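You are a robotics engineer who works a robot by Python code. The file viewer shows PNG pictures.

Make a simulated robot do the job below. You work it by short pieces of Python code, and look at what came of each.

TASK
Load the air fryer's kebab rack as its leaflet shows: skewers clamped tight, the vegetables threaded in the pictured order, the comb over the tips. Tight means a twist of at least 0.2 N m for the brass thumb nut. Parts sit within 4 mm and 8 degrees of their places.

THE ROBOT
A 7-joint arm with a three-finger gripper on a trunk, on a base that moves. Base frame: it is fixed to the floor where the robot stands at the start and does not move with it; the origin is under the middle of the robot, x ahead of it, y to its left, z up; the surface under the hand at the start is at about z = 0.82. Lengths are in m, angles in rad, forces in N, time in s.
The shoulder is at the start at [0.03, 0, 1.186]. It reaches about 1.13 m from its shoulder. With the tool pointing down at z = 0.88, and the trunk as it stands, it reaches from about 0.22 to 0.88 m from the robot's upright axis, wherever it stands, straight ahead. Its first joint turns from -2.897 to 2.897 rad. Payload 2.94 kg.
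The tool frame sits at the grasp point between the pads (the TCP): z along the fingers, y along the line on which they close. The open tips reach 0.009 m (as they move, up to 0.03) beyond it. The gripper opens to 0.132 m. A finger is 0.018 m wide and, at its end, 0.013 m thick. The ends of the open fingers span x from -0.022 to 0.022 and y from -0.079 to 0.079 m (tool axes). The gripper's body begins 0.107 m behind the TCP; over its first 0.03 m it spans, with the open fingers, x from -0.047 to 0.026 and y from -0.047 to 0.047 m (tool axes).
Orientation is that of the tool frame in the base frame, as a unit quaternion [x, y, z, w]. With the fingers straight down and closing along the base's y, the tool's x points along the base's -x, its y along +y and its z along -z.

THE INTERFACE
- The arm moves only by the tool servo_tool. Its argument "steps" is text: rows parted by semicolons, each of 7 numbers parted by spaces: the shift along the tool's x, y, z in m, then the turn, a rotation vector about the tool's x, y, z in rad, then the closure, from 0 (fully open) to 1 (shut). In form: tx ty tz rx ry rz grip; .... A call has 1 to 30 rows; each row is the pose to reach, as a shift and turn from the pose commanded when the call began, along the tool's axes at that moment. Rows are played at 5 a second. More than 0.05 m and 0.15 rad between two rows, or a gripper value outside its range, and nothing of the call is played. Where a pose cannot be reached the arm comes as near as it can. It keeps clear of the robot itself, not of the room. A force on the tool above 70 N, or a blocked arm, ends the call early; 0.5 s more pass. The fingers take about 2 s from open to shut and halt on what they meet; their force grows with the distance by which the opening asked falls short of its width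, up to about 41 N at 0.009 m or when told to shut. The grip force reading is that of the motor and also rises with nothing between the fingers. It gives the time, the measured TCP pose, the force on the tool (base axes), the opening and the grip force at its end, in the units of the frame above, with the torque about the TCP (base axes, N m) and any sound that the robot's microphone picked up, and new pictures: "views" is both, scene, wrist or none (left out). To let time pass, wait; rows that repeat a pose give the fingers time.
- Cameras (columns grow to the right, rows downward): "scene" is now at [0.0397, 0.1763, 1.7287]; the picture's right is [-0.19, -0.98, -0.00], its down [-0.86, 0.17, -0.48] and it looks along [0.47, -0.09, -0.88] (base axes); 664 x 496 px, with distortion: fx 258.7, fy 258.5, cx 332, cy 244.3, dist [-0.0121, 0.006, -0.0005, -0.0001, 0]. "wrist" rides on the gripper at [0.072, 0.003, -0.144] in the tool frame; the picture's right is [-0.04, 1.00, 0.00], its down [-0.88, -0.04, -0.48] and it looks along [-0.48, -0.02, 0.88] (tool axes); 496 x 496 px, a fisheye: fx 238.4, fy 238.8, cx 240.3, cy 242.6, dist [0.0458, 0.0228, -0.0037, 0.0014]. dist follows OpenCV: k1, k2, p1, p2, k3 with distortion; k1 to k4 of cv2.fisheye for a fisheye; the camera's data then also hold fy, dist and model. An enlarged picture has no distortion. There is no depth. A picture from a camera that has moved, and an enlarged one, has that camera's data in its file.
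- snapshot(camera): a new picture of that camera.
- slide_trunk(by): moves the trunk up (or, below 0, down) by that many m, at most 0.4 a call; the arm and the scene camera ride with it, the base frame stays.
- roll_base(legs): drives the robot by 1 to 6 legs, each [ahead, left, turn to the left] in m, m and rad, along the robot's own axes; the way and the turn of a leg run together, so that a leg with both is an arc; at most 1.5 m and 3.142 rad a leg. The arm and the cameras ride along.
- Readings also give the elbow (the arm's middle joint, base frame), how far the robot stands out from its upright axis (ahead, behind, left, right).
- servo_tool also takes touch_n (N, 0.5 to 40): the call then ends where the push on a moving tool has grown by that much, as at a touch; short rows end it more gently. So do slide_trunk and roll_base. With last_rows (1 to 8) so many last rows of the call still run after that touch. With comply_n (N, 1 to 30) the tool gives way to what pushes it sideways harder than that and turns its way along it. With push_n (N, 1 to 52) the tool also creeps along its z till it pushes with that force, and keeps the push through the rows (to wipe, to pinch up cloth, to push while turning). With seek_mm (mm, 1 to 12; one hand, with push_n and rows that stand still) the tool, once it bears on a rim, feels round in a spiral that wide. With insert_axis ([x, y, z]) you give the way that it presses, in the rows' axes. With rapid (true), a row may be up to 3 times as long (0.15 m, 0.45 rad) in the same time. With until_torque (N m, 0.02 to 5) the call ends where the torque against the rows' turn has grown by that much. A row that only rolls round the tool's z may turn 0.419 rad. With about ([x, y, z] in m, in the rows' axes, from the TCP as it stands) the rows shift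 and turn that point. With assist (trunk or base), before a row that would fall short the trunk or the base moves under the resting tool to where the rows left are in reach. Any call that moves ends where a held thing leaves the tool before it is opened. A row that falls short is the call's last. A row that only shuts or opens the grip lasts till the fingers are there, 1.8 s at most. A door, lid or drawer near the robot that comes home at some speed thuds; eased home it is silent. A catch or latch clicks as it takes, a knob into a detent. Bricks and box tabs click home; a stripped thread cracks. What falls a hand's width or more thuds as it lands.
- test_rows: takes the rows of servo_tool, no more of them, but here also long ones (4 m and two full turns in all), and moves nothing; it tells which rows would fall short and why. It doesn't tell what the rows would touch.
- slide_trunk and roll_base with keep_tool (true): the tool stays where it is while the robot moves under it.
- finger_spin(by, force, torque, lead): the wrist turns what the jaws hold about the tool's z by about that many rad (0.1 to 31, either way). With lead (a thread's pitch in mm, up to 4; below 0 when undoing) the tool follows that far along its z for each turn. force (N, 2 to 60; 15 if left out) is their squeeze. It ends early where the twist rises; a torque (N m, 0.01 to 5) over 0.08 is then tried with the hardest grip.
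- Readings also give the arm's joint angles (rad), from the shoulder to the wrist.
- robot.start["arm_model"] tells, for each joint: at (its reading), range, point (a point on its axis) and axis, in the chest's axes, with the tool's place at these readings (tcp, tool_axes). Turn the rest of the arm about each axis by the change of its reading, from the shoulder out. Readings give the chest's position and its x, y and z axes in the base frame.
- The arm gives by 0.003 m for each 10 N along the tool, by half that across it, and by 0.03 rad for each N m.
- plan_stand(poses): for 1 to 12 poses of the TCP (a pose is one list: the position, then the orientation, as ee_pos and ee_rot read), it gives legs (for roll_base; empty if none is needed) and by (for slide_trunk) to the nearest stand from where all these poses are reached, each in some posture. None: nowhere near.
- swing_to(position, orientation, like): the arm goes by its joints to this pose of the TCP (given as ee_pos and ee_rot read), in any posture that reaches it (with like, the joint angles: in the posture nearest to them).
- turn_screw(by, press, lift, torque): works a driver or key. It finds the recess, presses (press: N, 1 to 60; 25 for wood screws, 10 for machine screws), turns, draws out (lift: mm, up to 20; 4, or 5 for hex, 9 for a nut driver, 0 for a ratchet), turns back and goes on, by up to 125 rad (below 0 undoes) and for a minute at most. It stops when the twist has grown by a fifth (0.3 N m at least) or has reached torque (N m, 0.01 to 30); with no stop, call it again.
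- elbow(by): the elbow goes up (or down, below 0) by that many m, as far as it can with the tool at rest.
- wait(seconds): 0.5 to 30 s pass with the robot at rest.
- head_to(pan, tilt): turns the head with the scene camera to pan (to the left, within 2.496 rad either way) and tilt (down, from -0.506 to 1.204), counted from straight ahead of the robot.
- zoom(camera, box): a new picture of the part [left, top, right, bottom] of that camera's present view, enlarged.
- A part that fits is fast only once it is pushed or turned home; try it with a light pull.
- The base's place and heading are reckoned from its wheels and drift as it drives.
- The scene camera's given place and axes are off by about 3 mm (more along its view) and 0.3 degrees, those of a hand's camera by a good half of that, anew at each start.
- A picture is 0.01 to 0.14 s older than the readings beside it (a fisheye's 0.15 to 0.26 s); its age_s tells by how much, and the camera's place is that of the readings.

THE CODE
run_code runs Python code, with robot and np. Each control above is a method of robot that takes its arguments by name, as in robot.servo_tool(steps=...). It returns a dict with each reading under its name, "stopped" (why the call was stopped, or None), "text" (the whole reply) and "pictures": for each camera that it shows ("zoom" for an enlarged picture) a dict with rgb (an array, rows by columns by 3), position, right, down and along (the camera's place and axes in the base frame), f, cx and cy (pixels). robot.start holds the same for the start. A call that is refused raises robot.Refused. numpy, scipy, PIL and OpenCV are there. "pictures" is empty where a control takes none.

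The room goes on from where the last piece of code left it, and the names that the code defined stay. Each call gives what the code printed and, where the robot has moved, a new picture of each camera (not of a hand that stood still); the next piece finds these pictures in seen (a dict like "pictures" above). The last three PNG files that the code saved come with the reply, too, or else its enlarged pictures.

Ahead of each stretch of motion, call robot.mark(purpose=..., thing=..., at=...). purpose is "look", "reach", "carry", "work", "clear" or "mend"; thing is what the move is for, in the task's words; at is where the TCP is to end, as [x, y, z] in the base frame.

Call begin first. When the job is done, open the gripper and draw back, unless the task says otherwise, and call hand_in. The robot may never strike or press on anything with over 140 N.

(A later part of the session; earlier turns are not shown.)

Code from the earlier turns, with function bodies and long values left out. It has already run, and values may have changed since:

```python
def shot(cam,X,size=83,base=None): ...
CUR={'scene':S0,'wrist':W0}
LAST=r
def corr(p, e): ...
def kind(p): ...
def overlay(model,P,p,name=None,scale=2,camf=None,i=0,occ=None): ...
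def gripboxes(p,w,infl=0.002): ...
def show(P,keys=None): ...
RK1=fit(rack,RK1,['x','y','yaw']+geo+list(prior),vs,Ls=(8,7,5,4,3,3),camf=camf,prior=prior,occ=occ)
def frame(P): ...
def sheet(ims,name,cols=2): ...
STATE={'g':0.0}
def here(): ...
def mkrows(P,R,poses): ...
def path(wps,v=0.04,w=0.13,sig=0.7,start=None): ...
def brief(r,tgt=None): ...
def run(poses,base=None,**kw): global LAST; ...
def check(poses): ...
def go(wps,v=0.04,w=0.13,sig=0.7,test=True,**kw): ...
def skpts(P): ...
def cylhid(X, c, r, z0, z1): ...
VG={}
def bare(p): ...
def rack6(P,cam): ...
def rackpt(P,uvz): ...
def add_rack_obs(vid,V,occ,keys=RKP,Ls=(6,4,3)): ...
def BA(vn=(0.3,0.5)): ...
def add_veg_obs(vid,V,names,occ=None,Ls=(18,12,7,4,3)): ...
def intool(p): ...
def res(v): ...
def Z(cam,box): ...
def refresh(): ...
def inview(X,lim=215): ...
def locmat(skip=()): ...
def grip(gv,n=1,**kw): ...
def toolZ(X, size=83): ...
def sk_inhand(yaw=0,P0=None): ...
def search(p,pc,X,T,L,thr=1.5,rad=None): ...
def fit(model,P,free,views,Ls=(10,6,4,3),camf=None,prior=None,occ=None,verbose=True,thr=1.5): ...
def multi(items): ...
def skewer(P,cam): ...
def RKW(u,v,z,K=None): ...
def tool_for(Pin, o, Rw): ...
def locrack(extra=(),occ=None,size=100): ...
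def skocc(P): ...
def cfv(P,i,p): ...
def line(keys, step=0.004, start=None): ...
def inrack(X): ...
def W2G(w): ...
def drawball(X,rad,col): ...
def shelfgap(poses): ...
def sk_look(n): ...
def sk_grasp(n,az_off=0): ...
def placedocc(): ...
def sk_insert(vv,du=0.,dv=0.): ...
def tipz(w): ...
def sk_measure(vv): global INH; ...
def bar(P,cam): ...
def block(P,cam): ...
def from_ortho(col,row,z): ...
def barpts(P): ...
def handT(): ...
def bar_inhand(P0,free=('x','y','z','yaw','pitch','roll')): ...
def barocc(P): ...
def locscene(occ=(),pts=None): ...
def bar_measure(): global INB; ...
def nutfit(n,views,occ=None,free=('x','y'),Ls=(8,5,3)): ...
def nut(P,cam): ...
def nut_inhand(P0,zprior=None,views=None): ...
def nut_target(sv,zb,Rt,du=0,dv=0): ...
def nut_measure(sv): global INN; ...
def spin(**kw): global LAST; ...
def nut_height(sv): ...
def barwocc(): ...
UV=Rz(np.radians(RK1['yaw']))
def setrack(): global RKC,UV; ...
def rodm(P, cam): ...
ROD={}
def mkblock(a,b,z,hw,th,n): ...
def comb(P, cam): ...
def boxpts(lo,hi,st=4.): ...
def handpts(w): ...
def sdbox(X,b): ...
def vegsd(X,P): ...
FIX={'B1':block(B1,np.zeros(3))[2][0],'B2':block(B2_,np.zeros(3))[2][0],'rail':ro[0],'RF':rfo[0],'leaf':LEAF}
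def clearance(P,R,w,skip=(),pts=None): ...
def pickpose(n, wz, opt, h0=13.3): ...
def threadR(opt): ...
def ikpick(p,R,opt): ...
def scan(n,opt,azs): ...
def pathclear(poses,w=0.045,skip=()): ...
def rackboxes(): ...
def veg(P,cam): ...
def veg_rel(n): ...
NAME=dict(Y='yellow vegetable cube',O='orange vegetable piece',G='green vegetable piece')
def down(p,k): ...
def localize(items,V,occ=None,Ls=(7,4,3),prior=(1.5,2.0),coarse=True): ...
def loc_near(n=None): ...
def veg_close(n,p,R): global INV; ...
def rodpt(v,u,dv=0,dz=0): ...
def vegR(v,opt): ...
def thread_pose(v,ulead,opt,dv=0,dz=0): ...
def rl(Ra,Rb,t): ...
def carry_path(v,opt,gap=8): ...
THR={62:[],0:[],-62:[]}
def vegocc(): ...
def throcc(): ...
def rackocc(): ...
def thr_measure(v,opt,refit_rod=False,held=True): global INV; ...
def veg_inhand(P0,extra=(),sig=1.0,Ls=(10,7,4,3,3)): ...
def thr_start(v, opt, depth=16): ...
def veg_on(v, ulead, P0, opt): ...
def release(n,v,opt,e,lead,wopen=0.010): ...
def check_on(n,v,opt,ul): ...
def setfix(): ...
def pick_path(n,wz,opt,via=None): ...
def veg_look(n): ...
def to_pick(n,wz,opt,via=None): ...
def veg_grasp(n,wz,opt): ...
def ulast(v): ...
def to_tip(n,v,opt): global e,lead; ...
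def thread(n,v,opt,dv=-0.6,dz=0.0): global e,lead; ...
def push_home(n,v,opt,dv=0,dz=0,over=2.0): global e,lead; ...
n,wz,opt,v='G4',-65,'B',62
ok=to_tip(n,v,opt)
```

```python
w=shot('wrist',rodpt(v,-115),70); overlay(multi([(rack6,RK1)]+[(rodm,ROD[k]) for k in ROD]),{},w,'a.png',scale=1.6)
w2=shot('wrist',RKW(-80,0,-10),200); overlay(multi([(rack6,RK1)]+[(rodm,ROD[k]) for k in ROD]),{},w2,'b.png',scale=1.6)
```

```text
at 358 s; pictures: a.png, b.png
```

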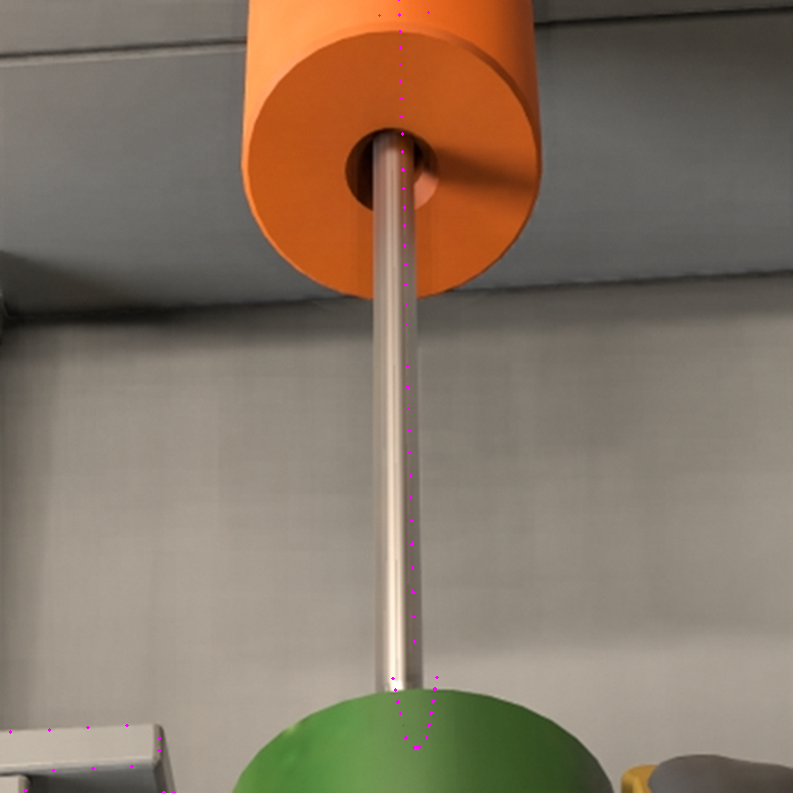

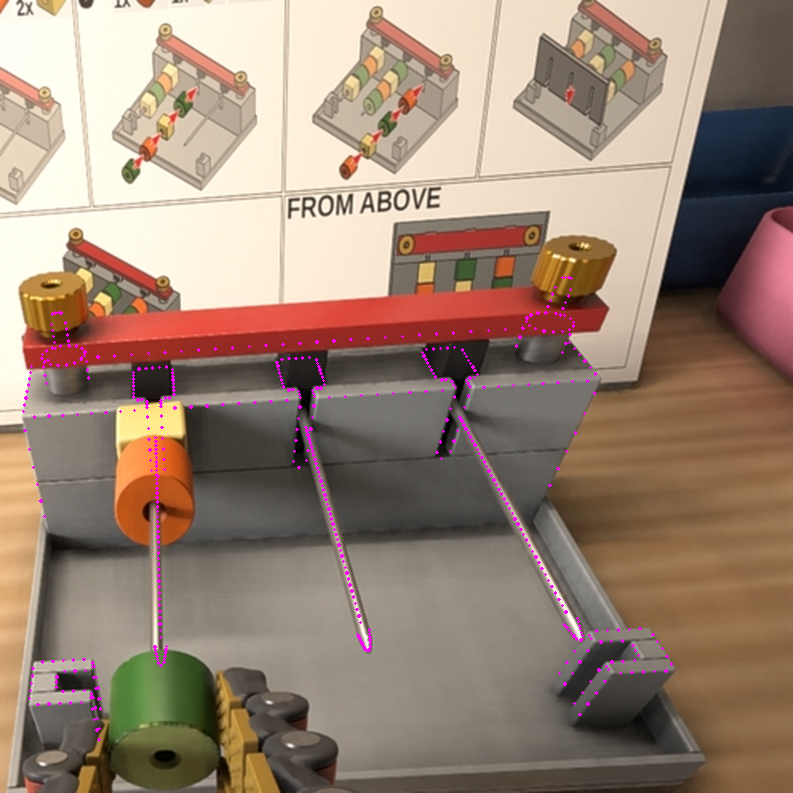

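```python
def refit_rod(v,held=True,init=None):
    oc=rackocc()+(vegocc() if held else []); g=gripboxes(CUR['wrist'],LAST['width'])
    um=(ulast(v)-154)/2; Vw=[shot('wrist',rodpt(v,um),70)]; Vs,ds=locscene(oc); P=dict(ROD[v]); P.update(init or {})
    P=fit(rodm,P,['v0','z0','v1','z1'],[[down(p,2) for p in Vw],Vs],Ls=(10,7,4),occ=[oc+g,oc+g],prior=dict(v0=(v,.5),z0=(-9.2,.4),v1=2,z1=(-9.2,1)),verbose=False)
    P=fit(rodm,P,['v0','z0','v1','z1'],[Vw,Vs],Ls=(5,4,3),occ=[oc+g,oc+g],prior=dict(v0=(v,.5),z0=(-9.2,.4),v1=2,z1=(-9.2,1)),verbose=False); print('rod',P['_q'],P['_sd'],end=' '); show(P)
    ROD[v]=P; overlay(rodm,P,Vw[0],'b.png',scale=1.2); return P
refit_rod(62,init=dict(v1=64.1,z1=-9.2,v0=62.1,z0=-9.1)); lead,e=thr_measure(v,opt)
```

```text
scene loc (198, 0.41, 0.86) [-0.14  0.14 -0.68 -0.18  0.05 -0.6 ]
rod (62, 0.18, 0.9) {'v0': 0.18, 'z0': 0.34, 'v1': 0.1, 'z1': 0.23} {'v0': 62.31, 'z0': -9.09, 'v1': 64.09, 'z1': -9.19, 'ut': -154.08}
localize (289, 0.36, 0.85) shift [ 0. -0. -0.] rot [ 0.1 -0.1  0. ] -> P [ 403.9 -262.6  885.2]
scene loc (198, 0.42, 0.87) [-0.14  0.14 -0.69 -0.19  0.05 -0.63]
rod (62, 0.2, 0.9) {'v0': 62.34, 'z0': -8.98, 'v1': 64.06, 'z1': -9.25, 'ut': -154.08}
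n, median|r|, inliers (153, 0.93, 0.65)
{'x': 1.13, 'y': 0.06, 'z': -17.71, 'pitch': -29.47, 'roll': 0.02}
lead u -164.5 offset v,z [-1.77 -1.37] trail [-2.06 -1.49] rot deg [ 0.7 -0.3 -0.5]
at 358 s; pictures: b.png, a.png
```

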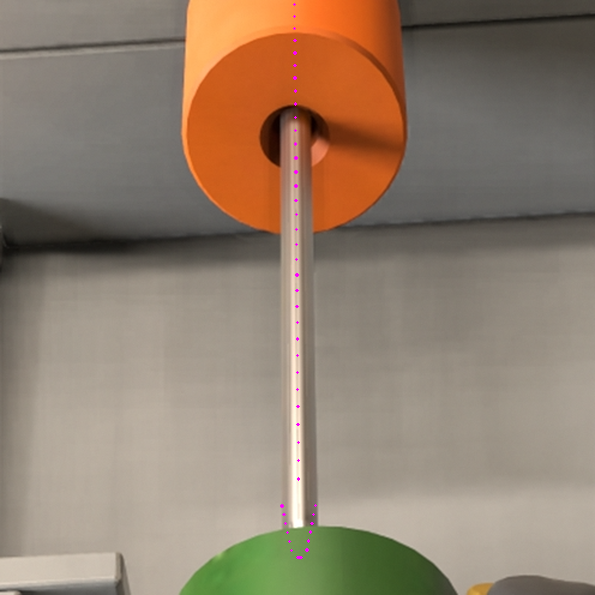

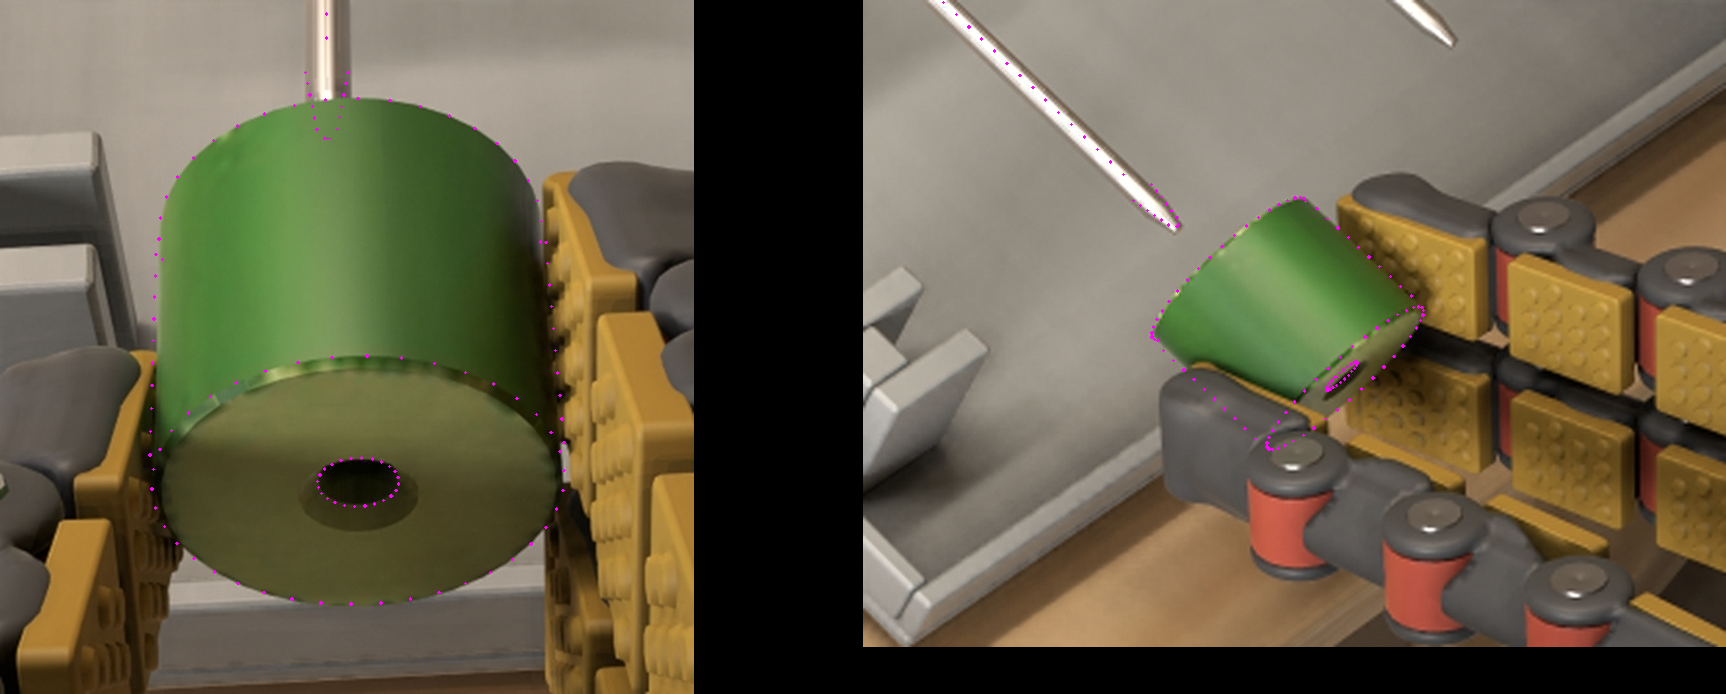

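```python
Vs,ds=locscene(rackocc()+vegocc())
Q=dict(INV); Q['_T']=handT(); c=frame(Q)[0]-frame(Q)[1][:,2]*.012; w=shot('wrist',c,70); s=corr(shot('scene',c,32),ds)
Ph,Rh=here(); a=0.0138
oc=[(Ph,Rh,(-0.024,a,-0.1),(0.024,a+0.024,0.0315)),(Ph,Rh,(-0.0105,-a-0.024,-0.1),(0.0105,-a,0.0315)),(Ph,Rh,(-0.05,-0.055,-0.175),(0.017,0.055,-0.104))]
Q.update(x=2.05,z=-16,pitch=-30.3,r=15.5,bev=0.2)
free=['x','y','z','pitch','roll','r','H','hd','hr']
Q=fit(veg,Q,free,[[w],[s]],Ls=(6,4,3,3),occ=[oc,oc],prior=dict(x=1,y=.5,z=1,pitch=1,roll=(0,.6),r=.5,H=.7,hd=1,hr=.3)); show(Q,free); print(Q['_sd'])
sheet([overlay(veg,Q,w,scale=1.4),overlay(veg,Q,s,scale=1.3)],'a.png')
```

```text
scene loc (198, 0.42, 0.86) [-0.14  0.13 -0.69 -0.18  0.05 -0.58]
n, median|r|, inliers (157, 0.61, 0.71)
{'x': 1.49, 'y': 0.04, 'z': -16.87, 'pitch': -28.9, 'roll': 0.05, 'r': 15.69, 'H': 25.73, 'hd': 0.76, 'hr': 2.93}
{'x': 0.06, 'y': 0.04, 'z': 0.12, 'pitch': 0.19, 'roll': 0.15, 'r': 0.05, 'H': 0.09, 'hd': 0.07, 'hr': 0.05}
at 358 s; pictures: a.png
```

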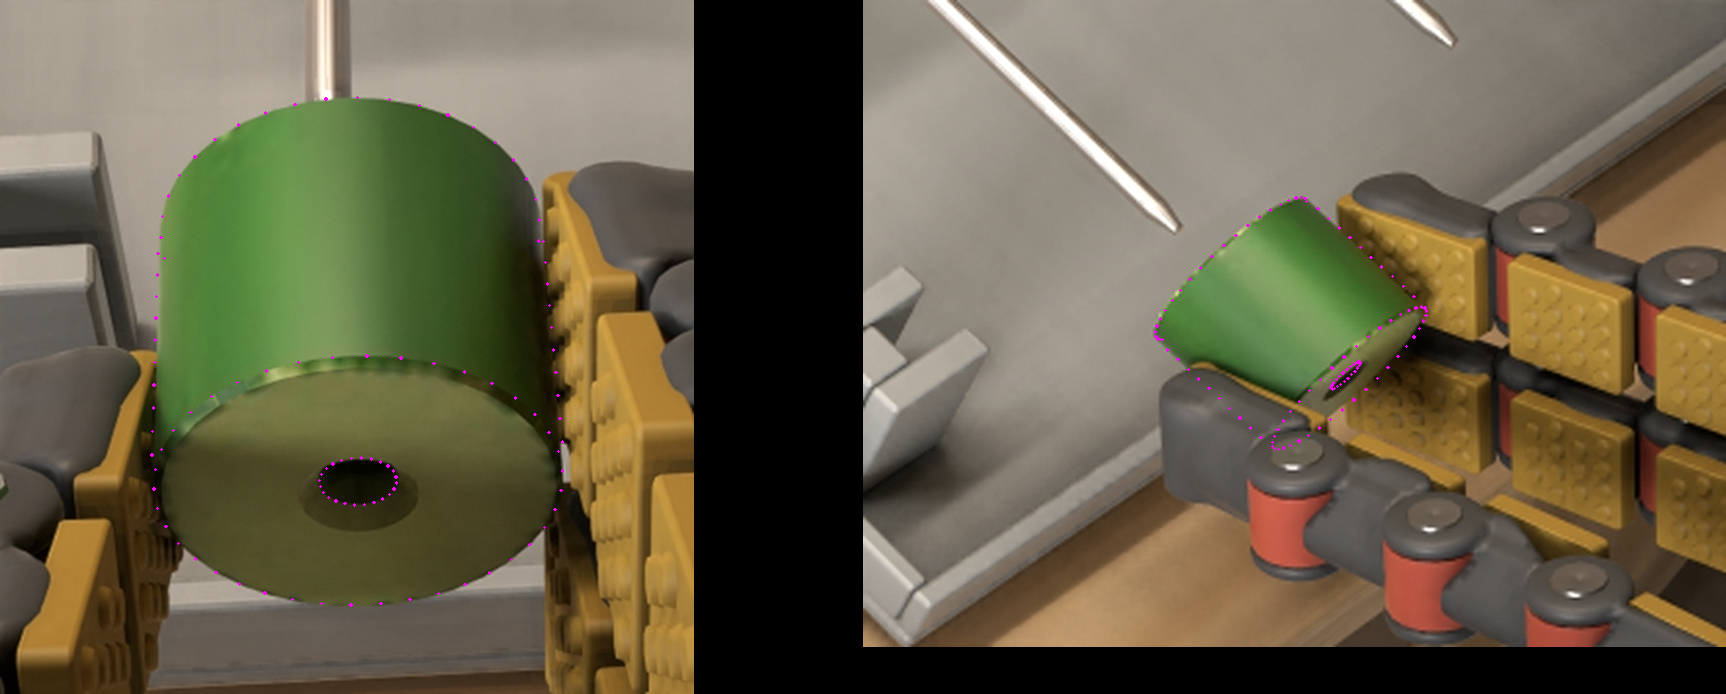

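```python
for k in ('G1','G2','G3','G4'): VG[k].update(r=15.7,bev=0.3,H=25.5)
INV.update(r=15.7,bev=0.3,x=1.6,z=-16.7,pitch=-29.5)
def thread(n,v,opt,dv=-0.6,dz=0.0,tn=4,dv3=None):
    global lead,e
    Ph,Rh=here(); g=STATE['g']; ut=ROD[v]['ut']
    p1,Rt=thread_pose(v,max(lead[0]+2,ut-5),opt,dv*0.7,dz); p2,_=thread_pose(v,ut+10,opt,dv,dz); p3,_=thread_pose(v,ulast(v)+3,opt,dv*0.8 if dv3 is None else dv3,dz-0.3)
    ps=[((Ph+p1)/2,rl(Rh,Rt,.5),g),(p1,Rt,g)]+line([(p2,Rt,g)],0.004,start=(p1,Rt))+line([(p3,Rt,g)],0.0055,start=(p2,Rt))
    print(len(ps),'rows; clear',pathclear(ps,LAST['width'],skip=['thr%d'%v]))
    robot.mark(purpose='work',thing=NAME[n[0]],at=list(p3)); r=run(ps,touch_n=tn); lead,e=thr_measure(v,opt)
    print('gap to the one before %.1f'%(ulast(v)-lead[0])); return abs(ulast(v)-lead[0])<1.6
ok=thread(n,v,opt,dv=-2.0,dz=-0.5,tn=4,dv3=-2.0); print(ok)
```

```text
20 rows; clear (np.float64(8.1), 'guide1')
t 363.0 stop=stopped in row 20: the force on the tool changed by as much as was asked; the commanded pose now lies on the row's line, as far along as the tool got | P [ 488.8 -223.5  883.6] F [-2.2, -1.2, -1.1] T [-0.05, 0.07, 0.01] w 0.0309 gf 15.5 | q [0.92 0.07 0.74 1.96 1.59 1.   0.44] elbow [ 0.15 -0.16  1.39] trunk -0.104 | err mm [-1.3  1.7 -1.6] mrad [-2.3  2.8 -1.1]
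   > joints allow a turn about the tool's z of: [2.618, -3.665]
   > stopped in row 20: the force on the tool changed by as much as was asked; the commanded pose now lies on the row's line, as far along as the tool got
localize (244, 0.53, 0.78) shift [-1.6 -1.7  2. ] rot [2.9 2.4 0.5] -> P [ 487.2 -225.2  885.6]
scene loc (195, 0.47, 0.88) [-0.24  0.21 -0.68 -0.11  0.01 -0.55]
rod (19, 0.62, 0.68) {'v0': 62.59, 'z0': -9.05, 'v1': 64.0, 'z1': -9.97, 'ut': -154.08}
n, median|r|, inliers (145, 0.97, 0.6)
{'x': 1.26, 'y': 0.33, 'z': -16.85, 'pitch': -31.25, 'roll': -0.82}
lead u -73.9 offset v,z [-0.99 -0.15] trail [-0.6  -0.81] rot deg [-0.9 -1.5 -0.2]
gap to the one before -0.3
True
at 363 s; pictures: scene, wrist, a.png
```

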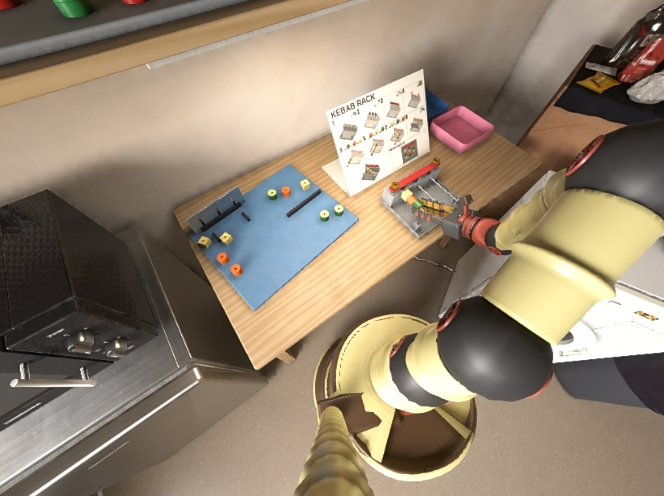

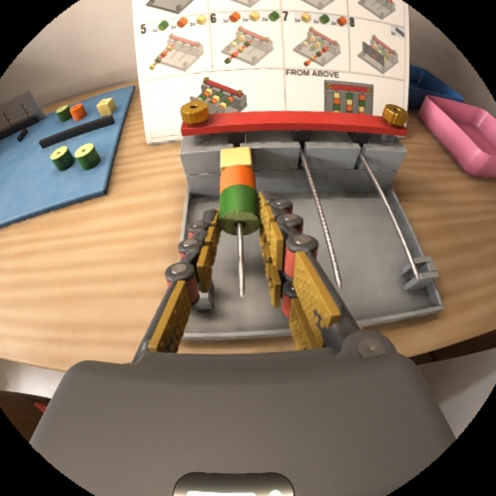

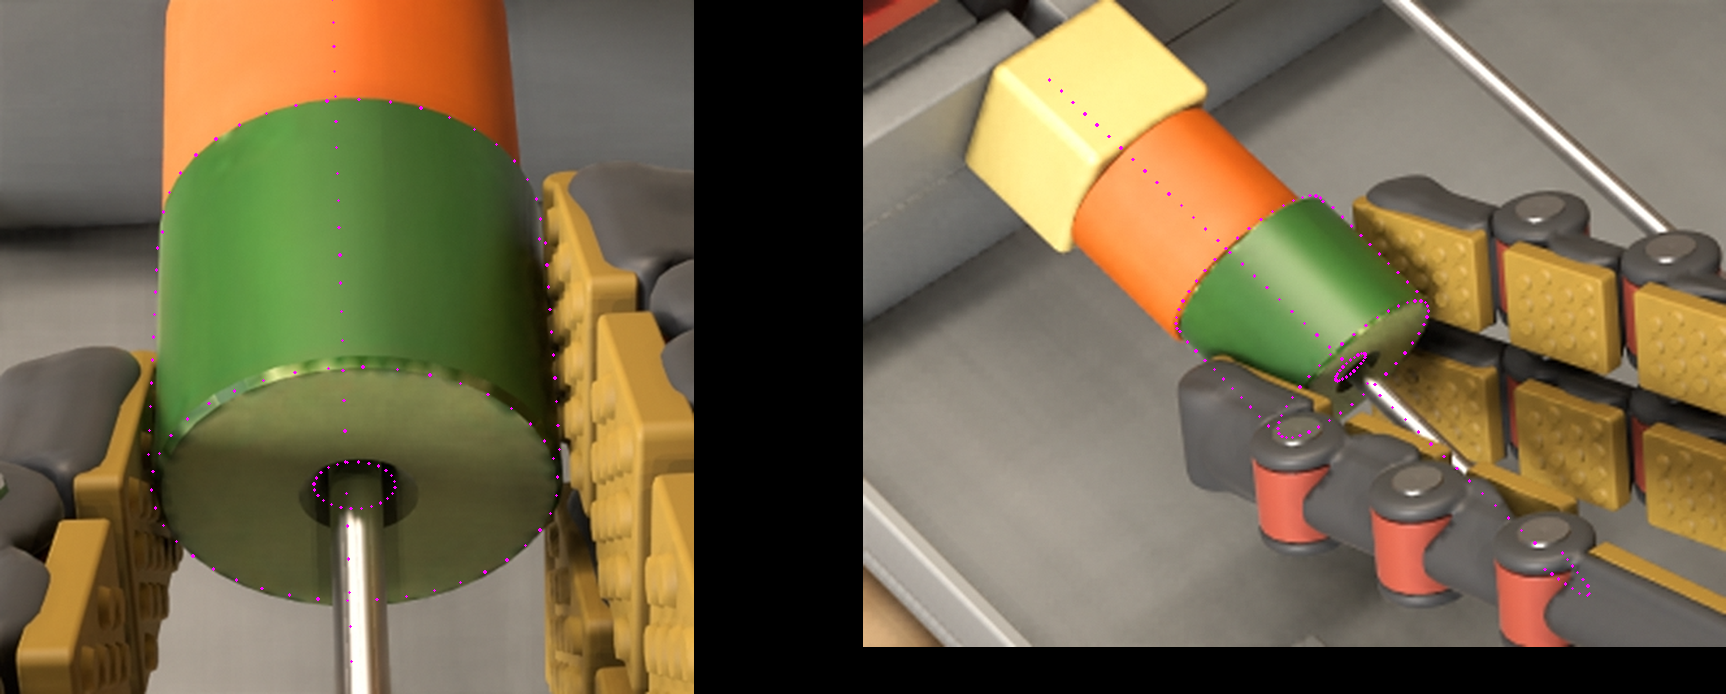

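```python
refit_rod(62,init=dict(v1=62.8,v0=62.1)); e=lead-inrack(rodpt(v,lead[0])); print(e)
release(n,v,opt,e,lead); refit_rod(62,held=False); print(THR)
```

```text
scene loc (195, 0.48, 0.87) [-0.24  0.2  -0.65 -0.1   0.02 -0.54]
rod (14, 0.45, 0.79) {'v0': 0.34, 'z0': 0.4, 'v1': 0.13, 'z1': 0.87} {'v0': 62.03, 'z0': -9.25, 'v1': 63.2, 'z1': -9.66, 'ut': -154.08}
[-0.     -0.4774  0.1265]
t 364.0 stop=None | P [ 488.2 -222.9  883.8] F [0.4, 0.7, -0.2] T [0.02, 0.03, 0.02] w 0.0418 gf 0.0 | q [0.92 0.07 0.74 1.96 1.6  1.   0.43] elbow [ 0.15 -0.16  1.39] trunk -0.104 | err mm [ 1.1  2.  -0.9] mrad [-1.5 -2.9 -0.3]
   > joints allow a turn about the tool's z of: [2.618, -3.665]
localize (261, 0.5, 0.8) shift [-1.2 -2.   1.3] rot [2.4 0.  2.7] -> P [ 487.  -224.9  885.1]
scene loc (195, 0.45, 0.86) [-0.2   0.12 -0.63 -0.12  0.06 -0.52]
n, median|r|, inliers (176, 1.07, 0.56)
G4 on skewer 62 lead u -74.8 {'x': -0.52, 'y': 0.34, 'z': 0.9}
scene loc (194, 0.44, 0.86) [-0.2   0.12 -0.62 -0.12  0.07 -0.52]
rod (25, 0.6, 0.92) {'v0': 0.23, 'z0': 0.39, 'v1': 0.07, 'z1': 0.56} {'v0': 62.3, 'z0': -9.27, 'v1': 63.28, 'z1': -10.12, 'ut': -154.08}
{62: [('Y3', np.float64(-22.122741977558483), np.float64(26.229146469531827)), ('O3', np.float64(-49.10891868632423), np.float64(25.06148679231527)), ('G4', np.float64(-74.78716738407256), 25.5)], 0: [], -62: []}
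at 364 s; pictures: scene, wrist, a.png, b.png
```

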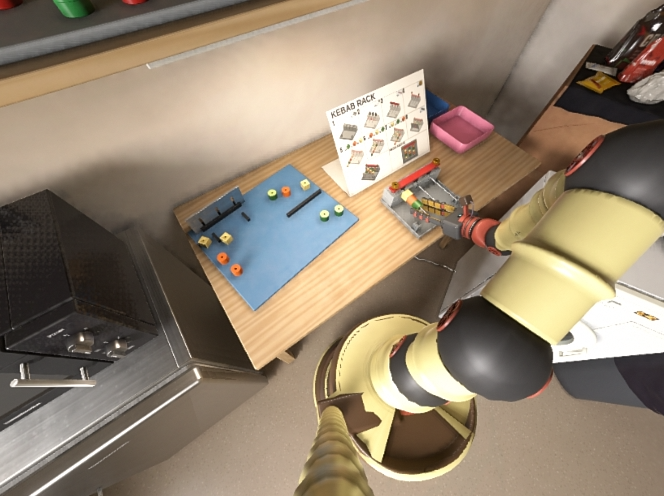

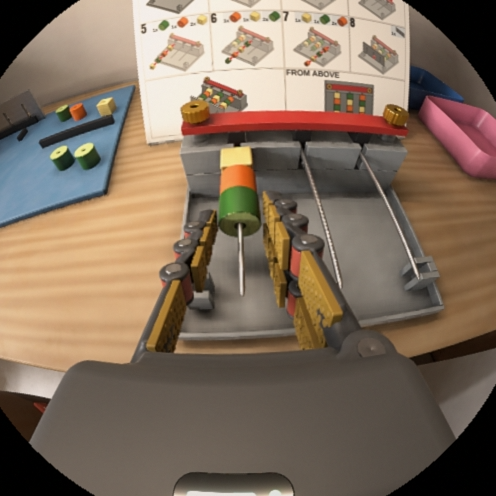

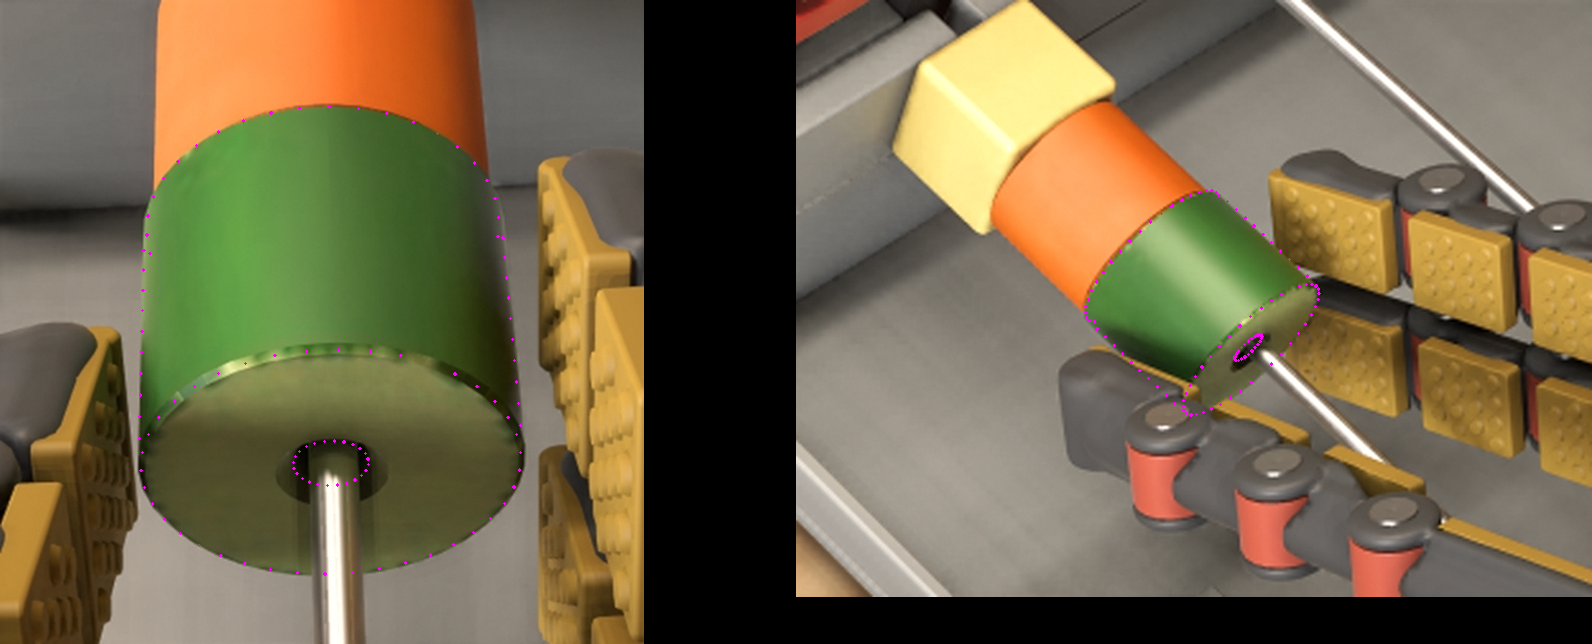

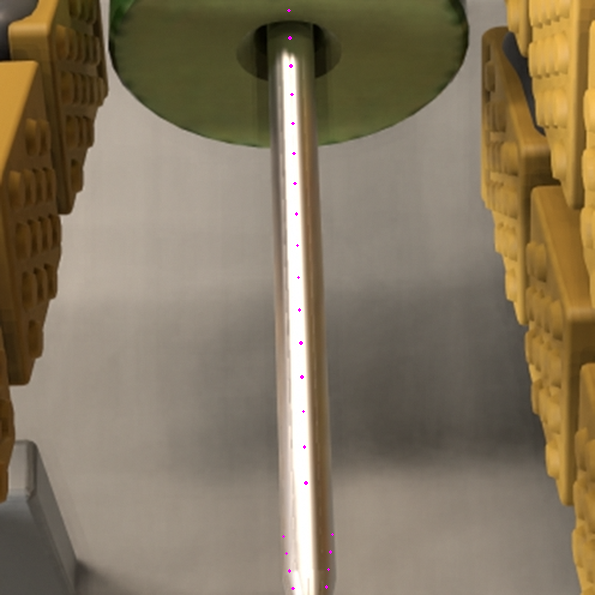

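```python
ROD[62].update(z1=-9.4); print(list(FIX))
n,opt,v='Y4','B',62; wz=VG[n]['yaw']-90
ok=to_pick(n,wz,opt); print(ok)
```

```text
['B1', 'B2', 'rail', 'RF', 'leaf', 'comb', 'block', 'bar', 'tray', 'rim', 'nut1', 'guide1', 'nut-1', 'guide-1', 'rod62', 'rod0', 'rod-62', 'mw', 'thr62']
clear (np.float64(-3.0), 'nut1') shelf (0.031, array([-0.42,  0.68,  0.09,  1.43, -0.61,  1.05,  1.96]))
NOT MOVED
False
at 364 s; pictures: none, as the robot has not moved
```

```python
def pick_path(n,wz,opt,via=None,zm=0.96,up=0.045):
    Ph,Rh=here(); p,R=pickpose(n,wz,opt); hov=p+[0,0,0.032]; U=UV[:,0]; g=W2G(2*VG[n]['r']*1e-3+0.013)
    a=Ph-U*0.012+[0,0,up]; c=hov+[0,0,0.03]; m=(a+c)/2; m[2]=zm
    if via is not None: m[:2]=via
    return path([(a,Rh,None,0.025),(m,rl(Rh,R,0.5),g),(c,R),(hov,R,None,0.02)],sig=0.55,w=0.135),p
def prof(ps,w): 
    pts=handpts(w); return [clearance(p,R,0,(),pts) for p,R,g in ps]
setfix()
for via,zm,up in [(None,0.985,0.06),((0.55,-0.02),0.97,0.055),((0.54,0.0),0.97,0.06)]:
    ps,p=pick_path(n,wz,opt,via,zm,up); print(via,len(ps),[(float(a),b) for a,b in prof(ps,0.04)],shelfgap(ps)[0])
```

```text
None 21 [(3.1, 'thr62'), (3.2, 'thr62'), (10.9, 'thr62'), (20.5, 'thr62'), (26.6, 'thr62'), (28.5, 'nut1'), (14.7, 'nut1'), (14.9, 'nut1'), (28.4, 'nut1'), (53.3, 'nut1'), (73.3, 'leaf'), (49.2, 'leaf'), (31.6, 'leaf'), (18.4, 'leaf'), (17.3, 'leaf'), (40.5, 'leaf'), (54.0, 'Y4'), (44.5, 'Y4'), (31.8, 'Y4'), (16.6, 'Y4'), (11.0, 'Y4')] 0.03
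(0.55, -0.02) 21 [(3.1, 'thr62'), (3.1, 'thr62'), (8.9, 'thr62'), (15.4, 'thr62'), (20.2, 'thr62'), (28.0, 'nut1'), (15.7, 'nut1'), (17.0, 'nut1'), (37.8, 'nut1'), (60.2, 'nut1'), (82.8, 'G3'), (69.5, 'leaf'), (53.2, 'leaf'), (36.0, 'leaf'), (34.1, 'leaf'), (50.5, 'leaf'), (50.6, 'Y4'), (42.8, 'Y4'), (31.3, 'Y4'), (16.5, 'Y4'), (11.0, 'Y4')] 0.031
(0.54, 0.0) 21 [(3.1, 'thr62'), (3.2, 'thr62'), (11.0, 'thr62'), (19.0, 'thr62'), (23.6, 'thr62'), (32.2, 'nut1'), (21.4, 'nut1'), (28.3, 'nut1'), (51.6, 'nut1'), (76.2, 'nut1'), (81.0, 'G3'), (71.1, 'G3'), (62.9, 'leaf'), (46.4, 'leaf'), (44.2, 'leaf'), (56.5, 'leaf'), (51.0, 'Y4'), (43.1, 'Y4'), (31.6, 'Y4'), (16.6, 'Y4'), (11.0, 'Y4')] 0.031
at 364 s; pictures: none, as the robot has not moved
```

```python
def to_pick(n,wz,opt,via=None,zm=0.97,up=0.06,cmin=1.4):
    setfix(); ps,p=pick_path(n,wz,opt,via,zm,up); c=pathclear(ps[1:],LAST['width']); c2=pathclear(ps[4:],LAST['width']); sg=shelfgap(ps); print('clear',c,c2,'shelf',sg)
    if c[0]<cmin or c2[0]<5 or sg[0]<0.015 or not check(ps): print('NOT MOVED'); return False
    robot.mark(purpose='reach',thing=NAME[n[0]],at=list(p)); r=run(ps); return r['stopped'] is None and veg_look(n)
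ok=to_pick(n,wz,opt,via=(0.54,0.0)); print(ok)
```

```text
clear (np.float64(4.1), 'thr62') (np.float64(11.6), 'Y4') shelf (0.031, array([-0.42,  0.7 ,  0.06,  1.45, -0.61,  1.05,  1.96]))
21 rows: every row is in reach
t 369.3 stop=None | P [705.5 153.5 897.3] F [0.0, 0.6, -0.1] T [0.0, 0.0, -0.01] w 0.0402 gf 0.1 | q [-0.42  0.66  0.1   1.44 -0.62  1.05  1.97] elbow [0.32 0.13 1.35] trunk -0.104 | err mm [ 2.3  1.  -5.1] mrad [-5.5 -0.4 -4. ]
   > joints allow a turn about the tool's z of: [1.047, -4.887]
localize (506, 0.9, 0.64) shift [-0.   1.2  1.1] rot [-1.4 -1.4 -0.9] -> P [705.5 154.7 898.4]
n, median|r|, inliers (96, 0.56, 0.73)
Y4 change [-0.32, -0.01, -0.7]
True
at 369 s; pictures: scene, wrist, a.png
```

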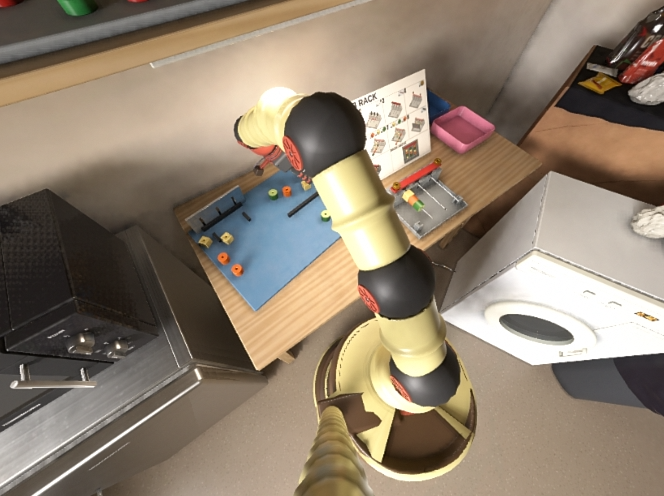

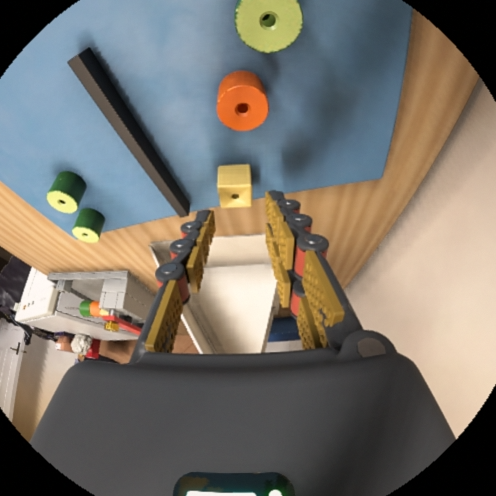

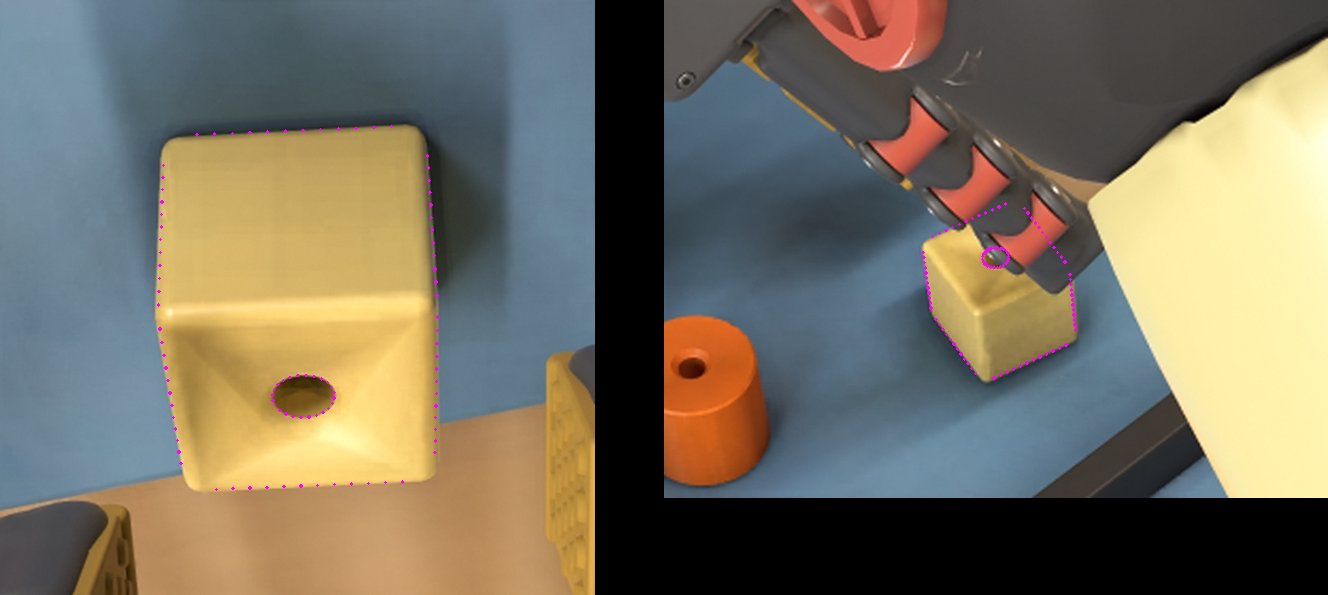

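```python
wz=VG[n]['yaw']-90
ok=veg_grasp(n,wz,opt); print(ok)
```

```text
clear at grip (np.float64(16.3), 'rail')
t 370.9 stop=None | P [704.6 149.7 868.6] F [0.0, -0.1, 0.1] T [0.0, 0.03, 0.04] w 0.0402 gf 0.2 | q [-0.41  0.68  0.13  1.45 -0.63  1.01  2.  ] elbow [0.34 0.13 1.34] trunk -0.104 | err mm [ 1.6 -2.7 -1.8] mrad [ 1.4 -0.1  0.1]
   > joints allow a turn about the tool's z of: [1.047, -4.887]
localize (499, 0.85, 0.65) shift [-0.4  0.3  4.2] rot [-2.2 -0.4 -2.6] -> P [704.3 150.  872.9]
left to go, world [-1.2387  2.4296 -2.4123]
t 372.2 stop=None | P [703.4 152.1 867.6] F [0.0, -0.2, -0.9] T [-0.02, 0.02, 0.01] w 0.0259 gf 22.1 | q [-0.42  0.68  0.13  1.45 -0.63  1.01  2.01] elbow [0.33 0.14 1.34] trunk -0.104 | err mm [ 0.4 -0.3 -3.5] mrad [-0.1  2.1  2.8]
   > joints allow a turn about the tool's z of: [1.047, -4.887]
localize (400, 0.81, 0.63) shift [-0.6  0.3  0.6] rot [ 1.   0.7 -2.6] -> P [702.8 152.4 868.3]
{'x': -0.3, 'y': -0.27, 'z': -13.72, 'yaw': 0.15, 'pitch': -29.95, 'roll': -0.2}
n, median|r|, inliers (60, 0.49, 0.8)
{'x': -0.31, 'y': 0.05, 'z': -14.05, 'pitch': -30.18, 'roll': 0.04, 'yaw': -0.04}
True
at 372 s; pictures: scene, wrist, a.png
```

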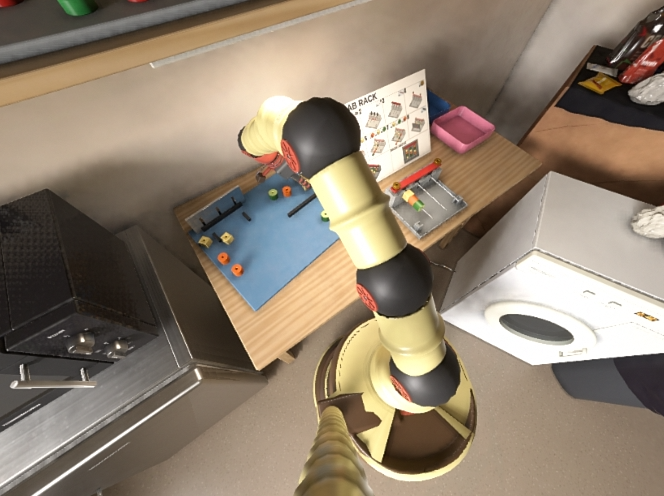

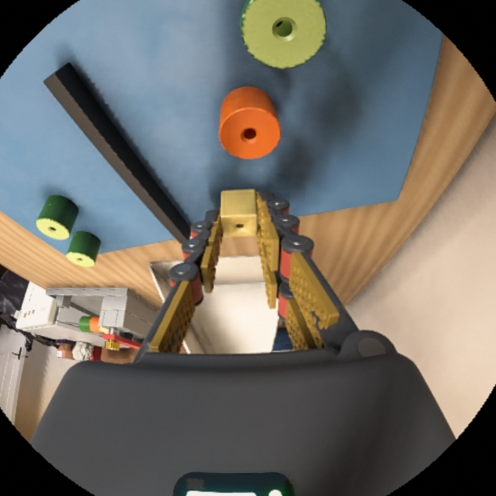

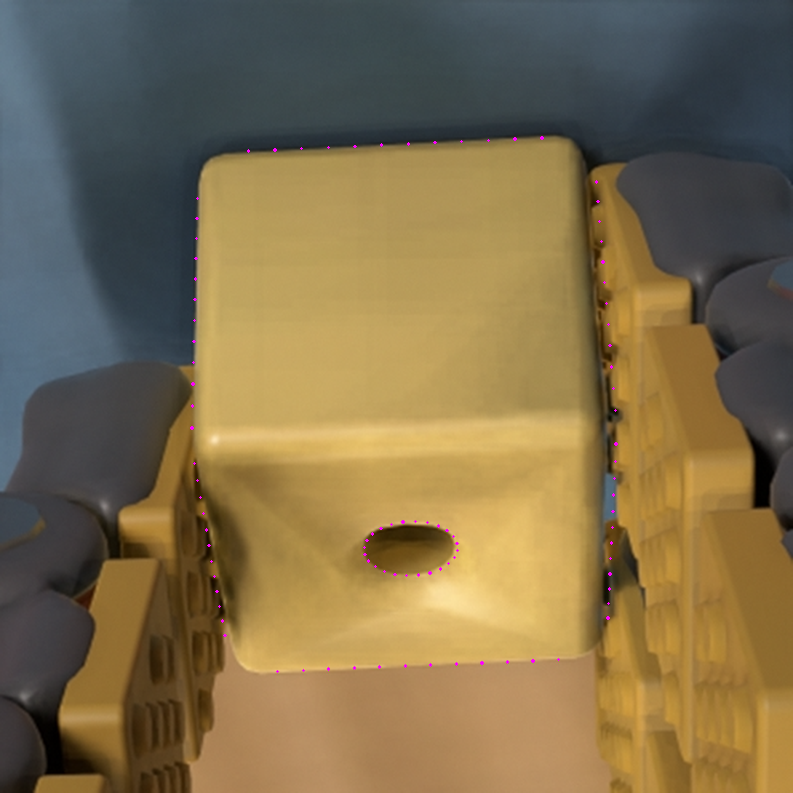

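```python
def heldpts():
    Q={k:v for k,v in INV.items() if k!='_T'}; oo,RR=frame(Q); F=np.diag([1,-1,-1.]); r=INV['r']
    return (oo+boxpts((-r,-r,-INV['H']),(r,r,0),5)@RR.T*1e-3)@F
def carry_path(v,opt,gap=8,via=None,zm=0.955):
    Ph,Rh=here(); pt,Rt=thread_pose(v,ROD[v]['ut']-gap,opt); U=UV[:,0]
    a=Ph+[0,0,0.04]; c=pt-U*0.03+[0,0,0.035]; m=(a+c)/2; m[2]=zm
    if via is not None: m[:2]=via
    return path([(a,Rh,None,0.025),(m,rl(Rh,Rt,0.5)),(c,Rt),(pt-U*0.016+[0,0,0.003],Rt,None,0.025),(pt,Rt,None,0.012)],sig=0.55,w=0.135),pt
def to_tip(n,v,opt,via=None,zm=0.955,dry=False):
    global lead,e
    setfix(); ps,pt=carry_path(v,opt,via=via,zm=zm); pts=np.concatenate([handpts(LAST['width']),heldpts()])
    pr=[clearance(p,R,0,(),pts) for p,R,g in ps]; c=min(pr[2:-1],key=lambda c:c[0]); sg=shelfgap(ps); print('clear',[(float(a),b) for a,b in pr],'shelf',sg)
    if dry or c[0]<5 or sg[0]<0.015 or not check(ps): print('NOT MOVED'); return False
    robot.mark(purpose='carry',thing=NAME[n[0]],at=list(thread_pose(v,ulast(v),opt)[0])); r=run(ps)
    lead,e=thr_measure(v,opt); return r['stopped'] is None
to_tip(n,v,opt,dry=True); to_tip(n,v,opt,via=(0.52,-0.02),dry=True)
```

```text
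clear [(24.5, 'rail'), (31.4, 'rail'), (31.5, 'rail'), (30.6, 'rail'), (41.0, 'rail'), (24.2, 'leaf'), (30.7, 'leaf'), (48.4, 'leaf'), (65.3, 'G3'), (54.0, 'nut1'), (36.1, 'nut1'), (27.3, 'nut1'), (34.2, 'nut1'), (28.2, 'thr62'), (23.0, 'thr62'), (19.5, 'rod62'), (24.1, 'rod62'), (30.3, 'rod62'), (29.5, 'rod62'), (20.1, 'rod62'), (10.7, 'rod62'), (7.1, 'rod62')] shelf (0.037, array([1.14, 0.15, 0.6 , 2.06, 1.4 , 1.07, 0.38]))
NOT MOVED
clear [(24.5, 'rail'), (31.4, 'rail'), (31.7, 'rail'), (30.6, 'rail'), (39.1, 'rail'), (44.3, 'leaf'), (37.2, 'G3'), (39.5, 'G3'), (49.1, 'G3'), (67.3, 'G3'), (75.1, 'nut1'), (59.6, 'bar'), (57.5, 'block'), (50.5, 'thr62'), (35.9, 'thr62'), (27.3, 'rod62'), (26.4, 'rod62'), (30.5, 'rod62'), (29.5, 'rod62'), (20.1, 'rod62'), (10.7, 'rod62'), (7.1, 'rod62')] shelf (0.037, array([1.14, 0.12, 0.65, 2.03, 1.39, 1.07, 0.4 ]))
NOT MOVED
at 372 s; pictures: none, as the robot has not moved
```

```python
ok=to_tip(n,v,opt,via=(0.53,-0.02)); print(ok); refit_rod(v); e=lead-inrack(rodpt(v,lead[0])); print(e)
```

```text
clear [(24.5, 'rail'), (31.5, 'rail'), (32.0, 'rail'), (30.6, 'rail'), (38.7, 'rail'), (42.4, 'leaf'), (39.9, 'G3'), (40.0, 'G3'), (48.4, 'G3'), (64.6, 'G3'), (71.6, 'nut1'), (53.8, 'nut1'), (51.8, 'block'), (48.4, 'thr62'), (32.4, 'thr62'), (26.4, 'rod62'), (25.2, 'rod62'), (30.1, 'rod62'), (29.5, 'rod62'), (20.1, 'rod62'), (10.7, 'rod62'), (7.1, 'rod62')] shelf (0.037, array([1.14, 0.12, 0.65, 2.03, 1.39, 1.07, 0.4 ]))
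22 rows: every row is in reach
t 377.7 stop=None | P [ 410.2 -261.1  886.8] F [0.5, -0.7, 0.3] T [-0.01, -0.01, 0.0] w 0.0259 gf 22.5 | q [1.14 0.1  0.67 2.02 1.39 1.08 0.4 ] elbow [ 0.12 -0.19  1.4 ] trunk -0.104 | err mm [ 1.6 -1.9  0.6] mrad [-1.4 -2.4  7.7]
   > joints allow a turn about the tool's z of: [2.618, -3.665]
localize (276, 0.38, 0.83) shift [-1.7 -1.8  0.7] rot [3.  4.1 2.6] -> P [ 408.5 -263.   887.5]
scene loc (197, 0.47, 0.87) [-0.27  0.2  -0.85 -0.13  0.05 -0.56]
rod (45, 0.35, 0.87) {'v0': 62.2, 'z0': -9.11, 'v1': 63.3, 'z1': -9.26, 'ut': -154.08}
n, median|r|, inliers (108, 0.45, 0.73)
{'x': -0.74, 'y': 0.09, 'z': -15.41, 'pitch': -30.01, 'roll': 0.37, 'yaw': -0.21}
lead u -162.8 offset v,z [-2.79  0.18] trail [-3.18  0.28] rot deg [ 0.8  0.2 -0.3]
True
scene loc (196, 0.42, 0.88) [-0.31  0.2  -0.89 -0.15  0.07 -0.58]
rod (45, 0.31, 0.87) {'v0': 0.32, 'z0': 0.38, 'v1': 0.1, 'z1': 0.23} {'v0': 62.06, 'z0': -9.11, 'v1': 63.28, 'z1': -9.34, 'ut': -154.08}
[ 0.     -2.805   0.1289]
at 378 s; pictures: scene, wrist, a.png, b.png
```

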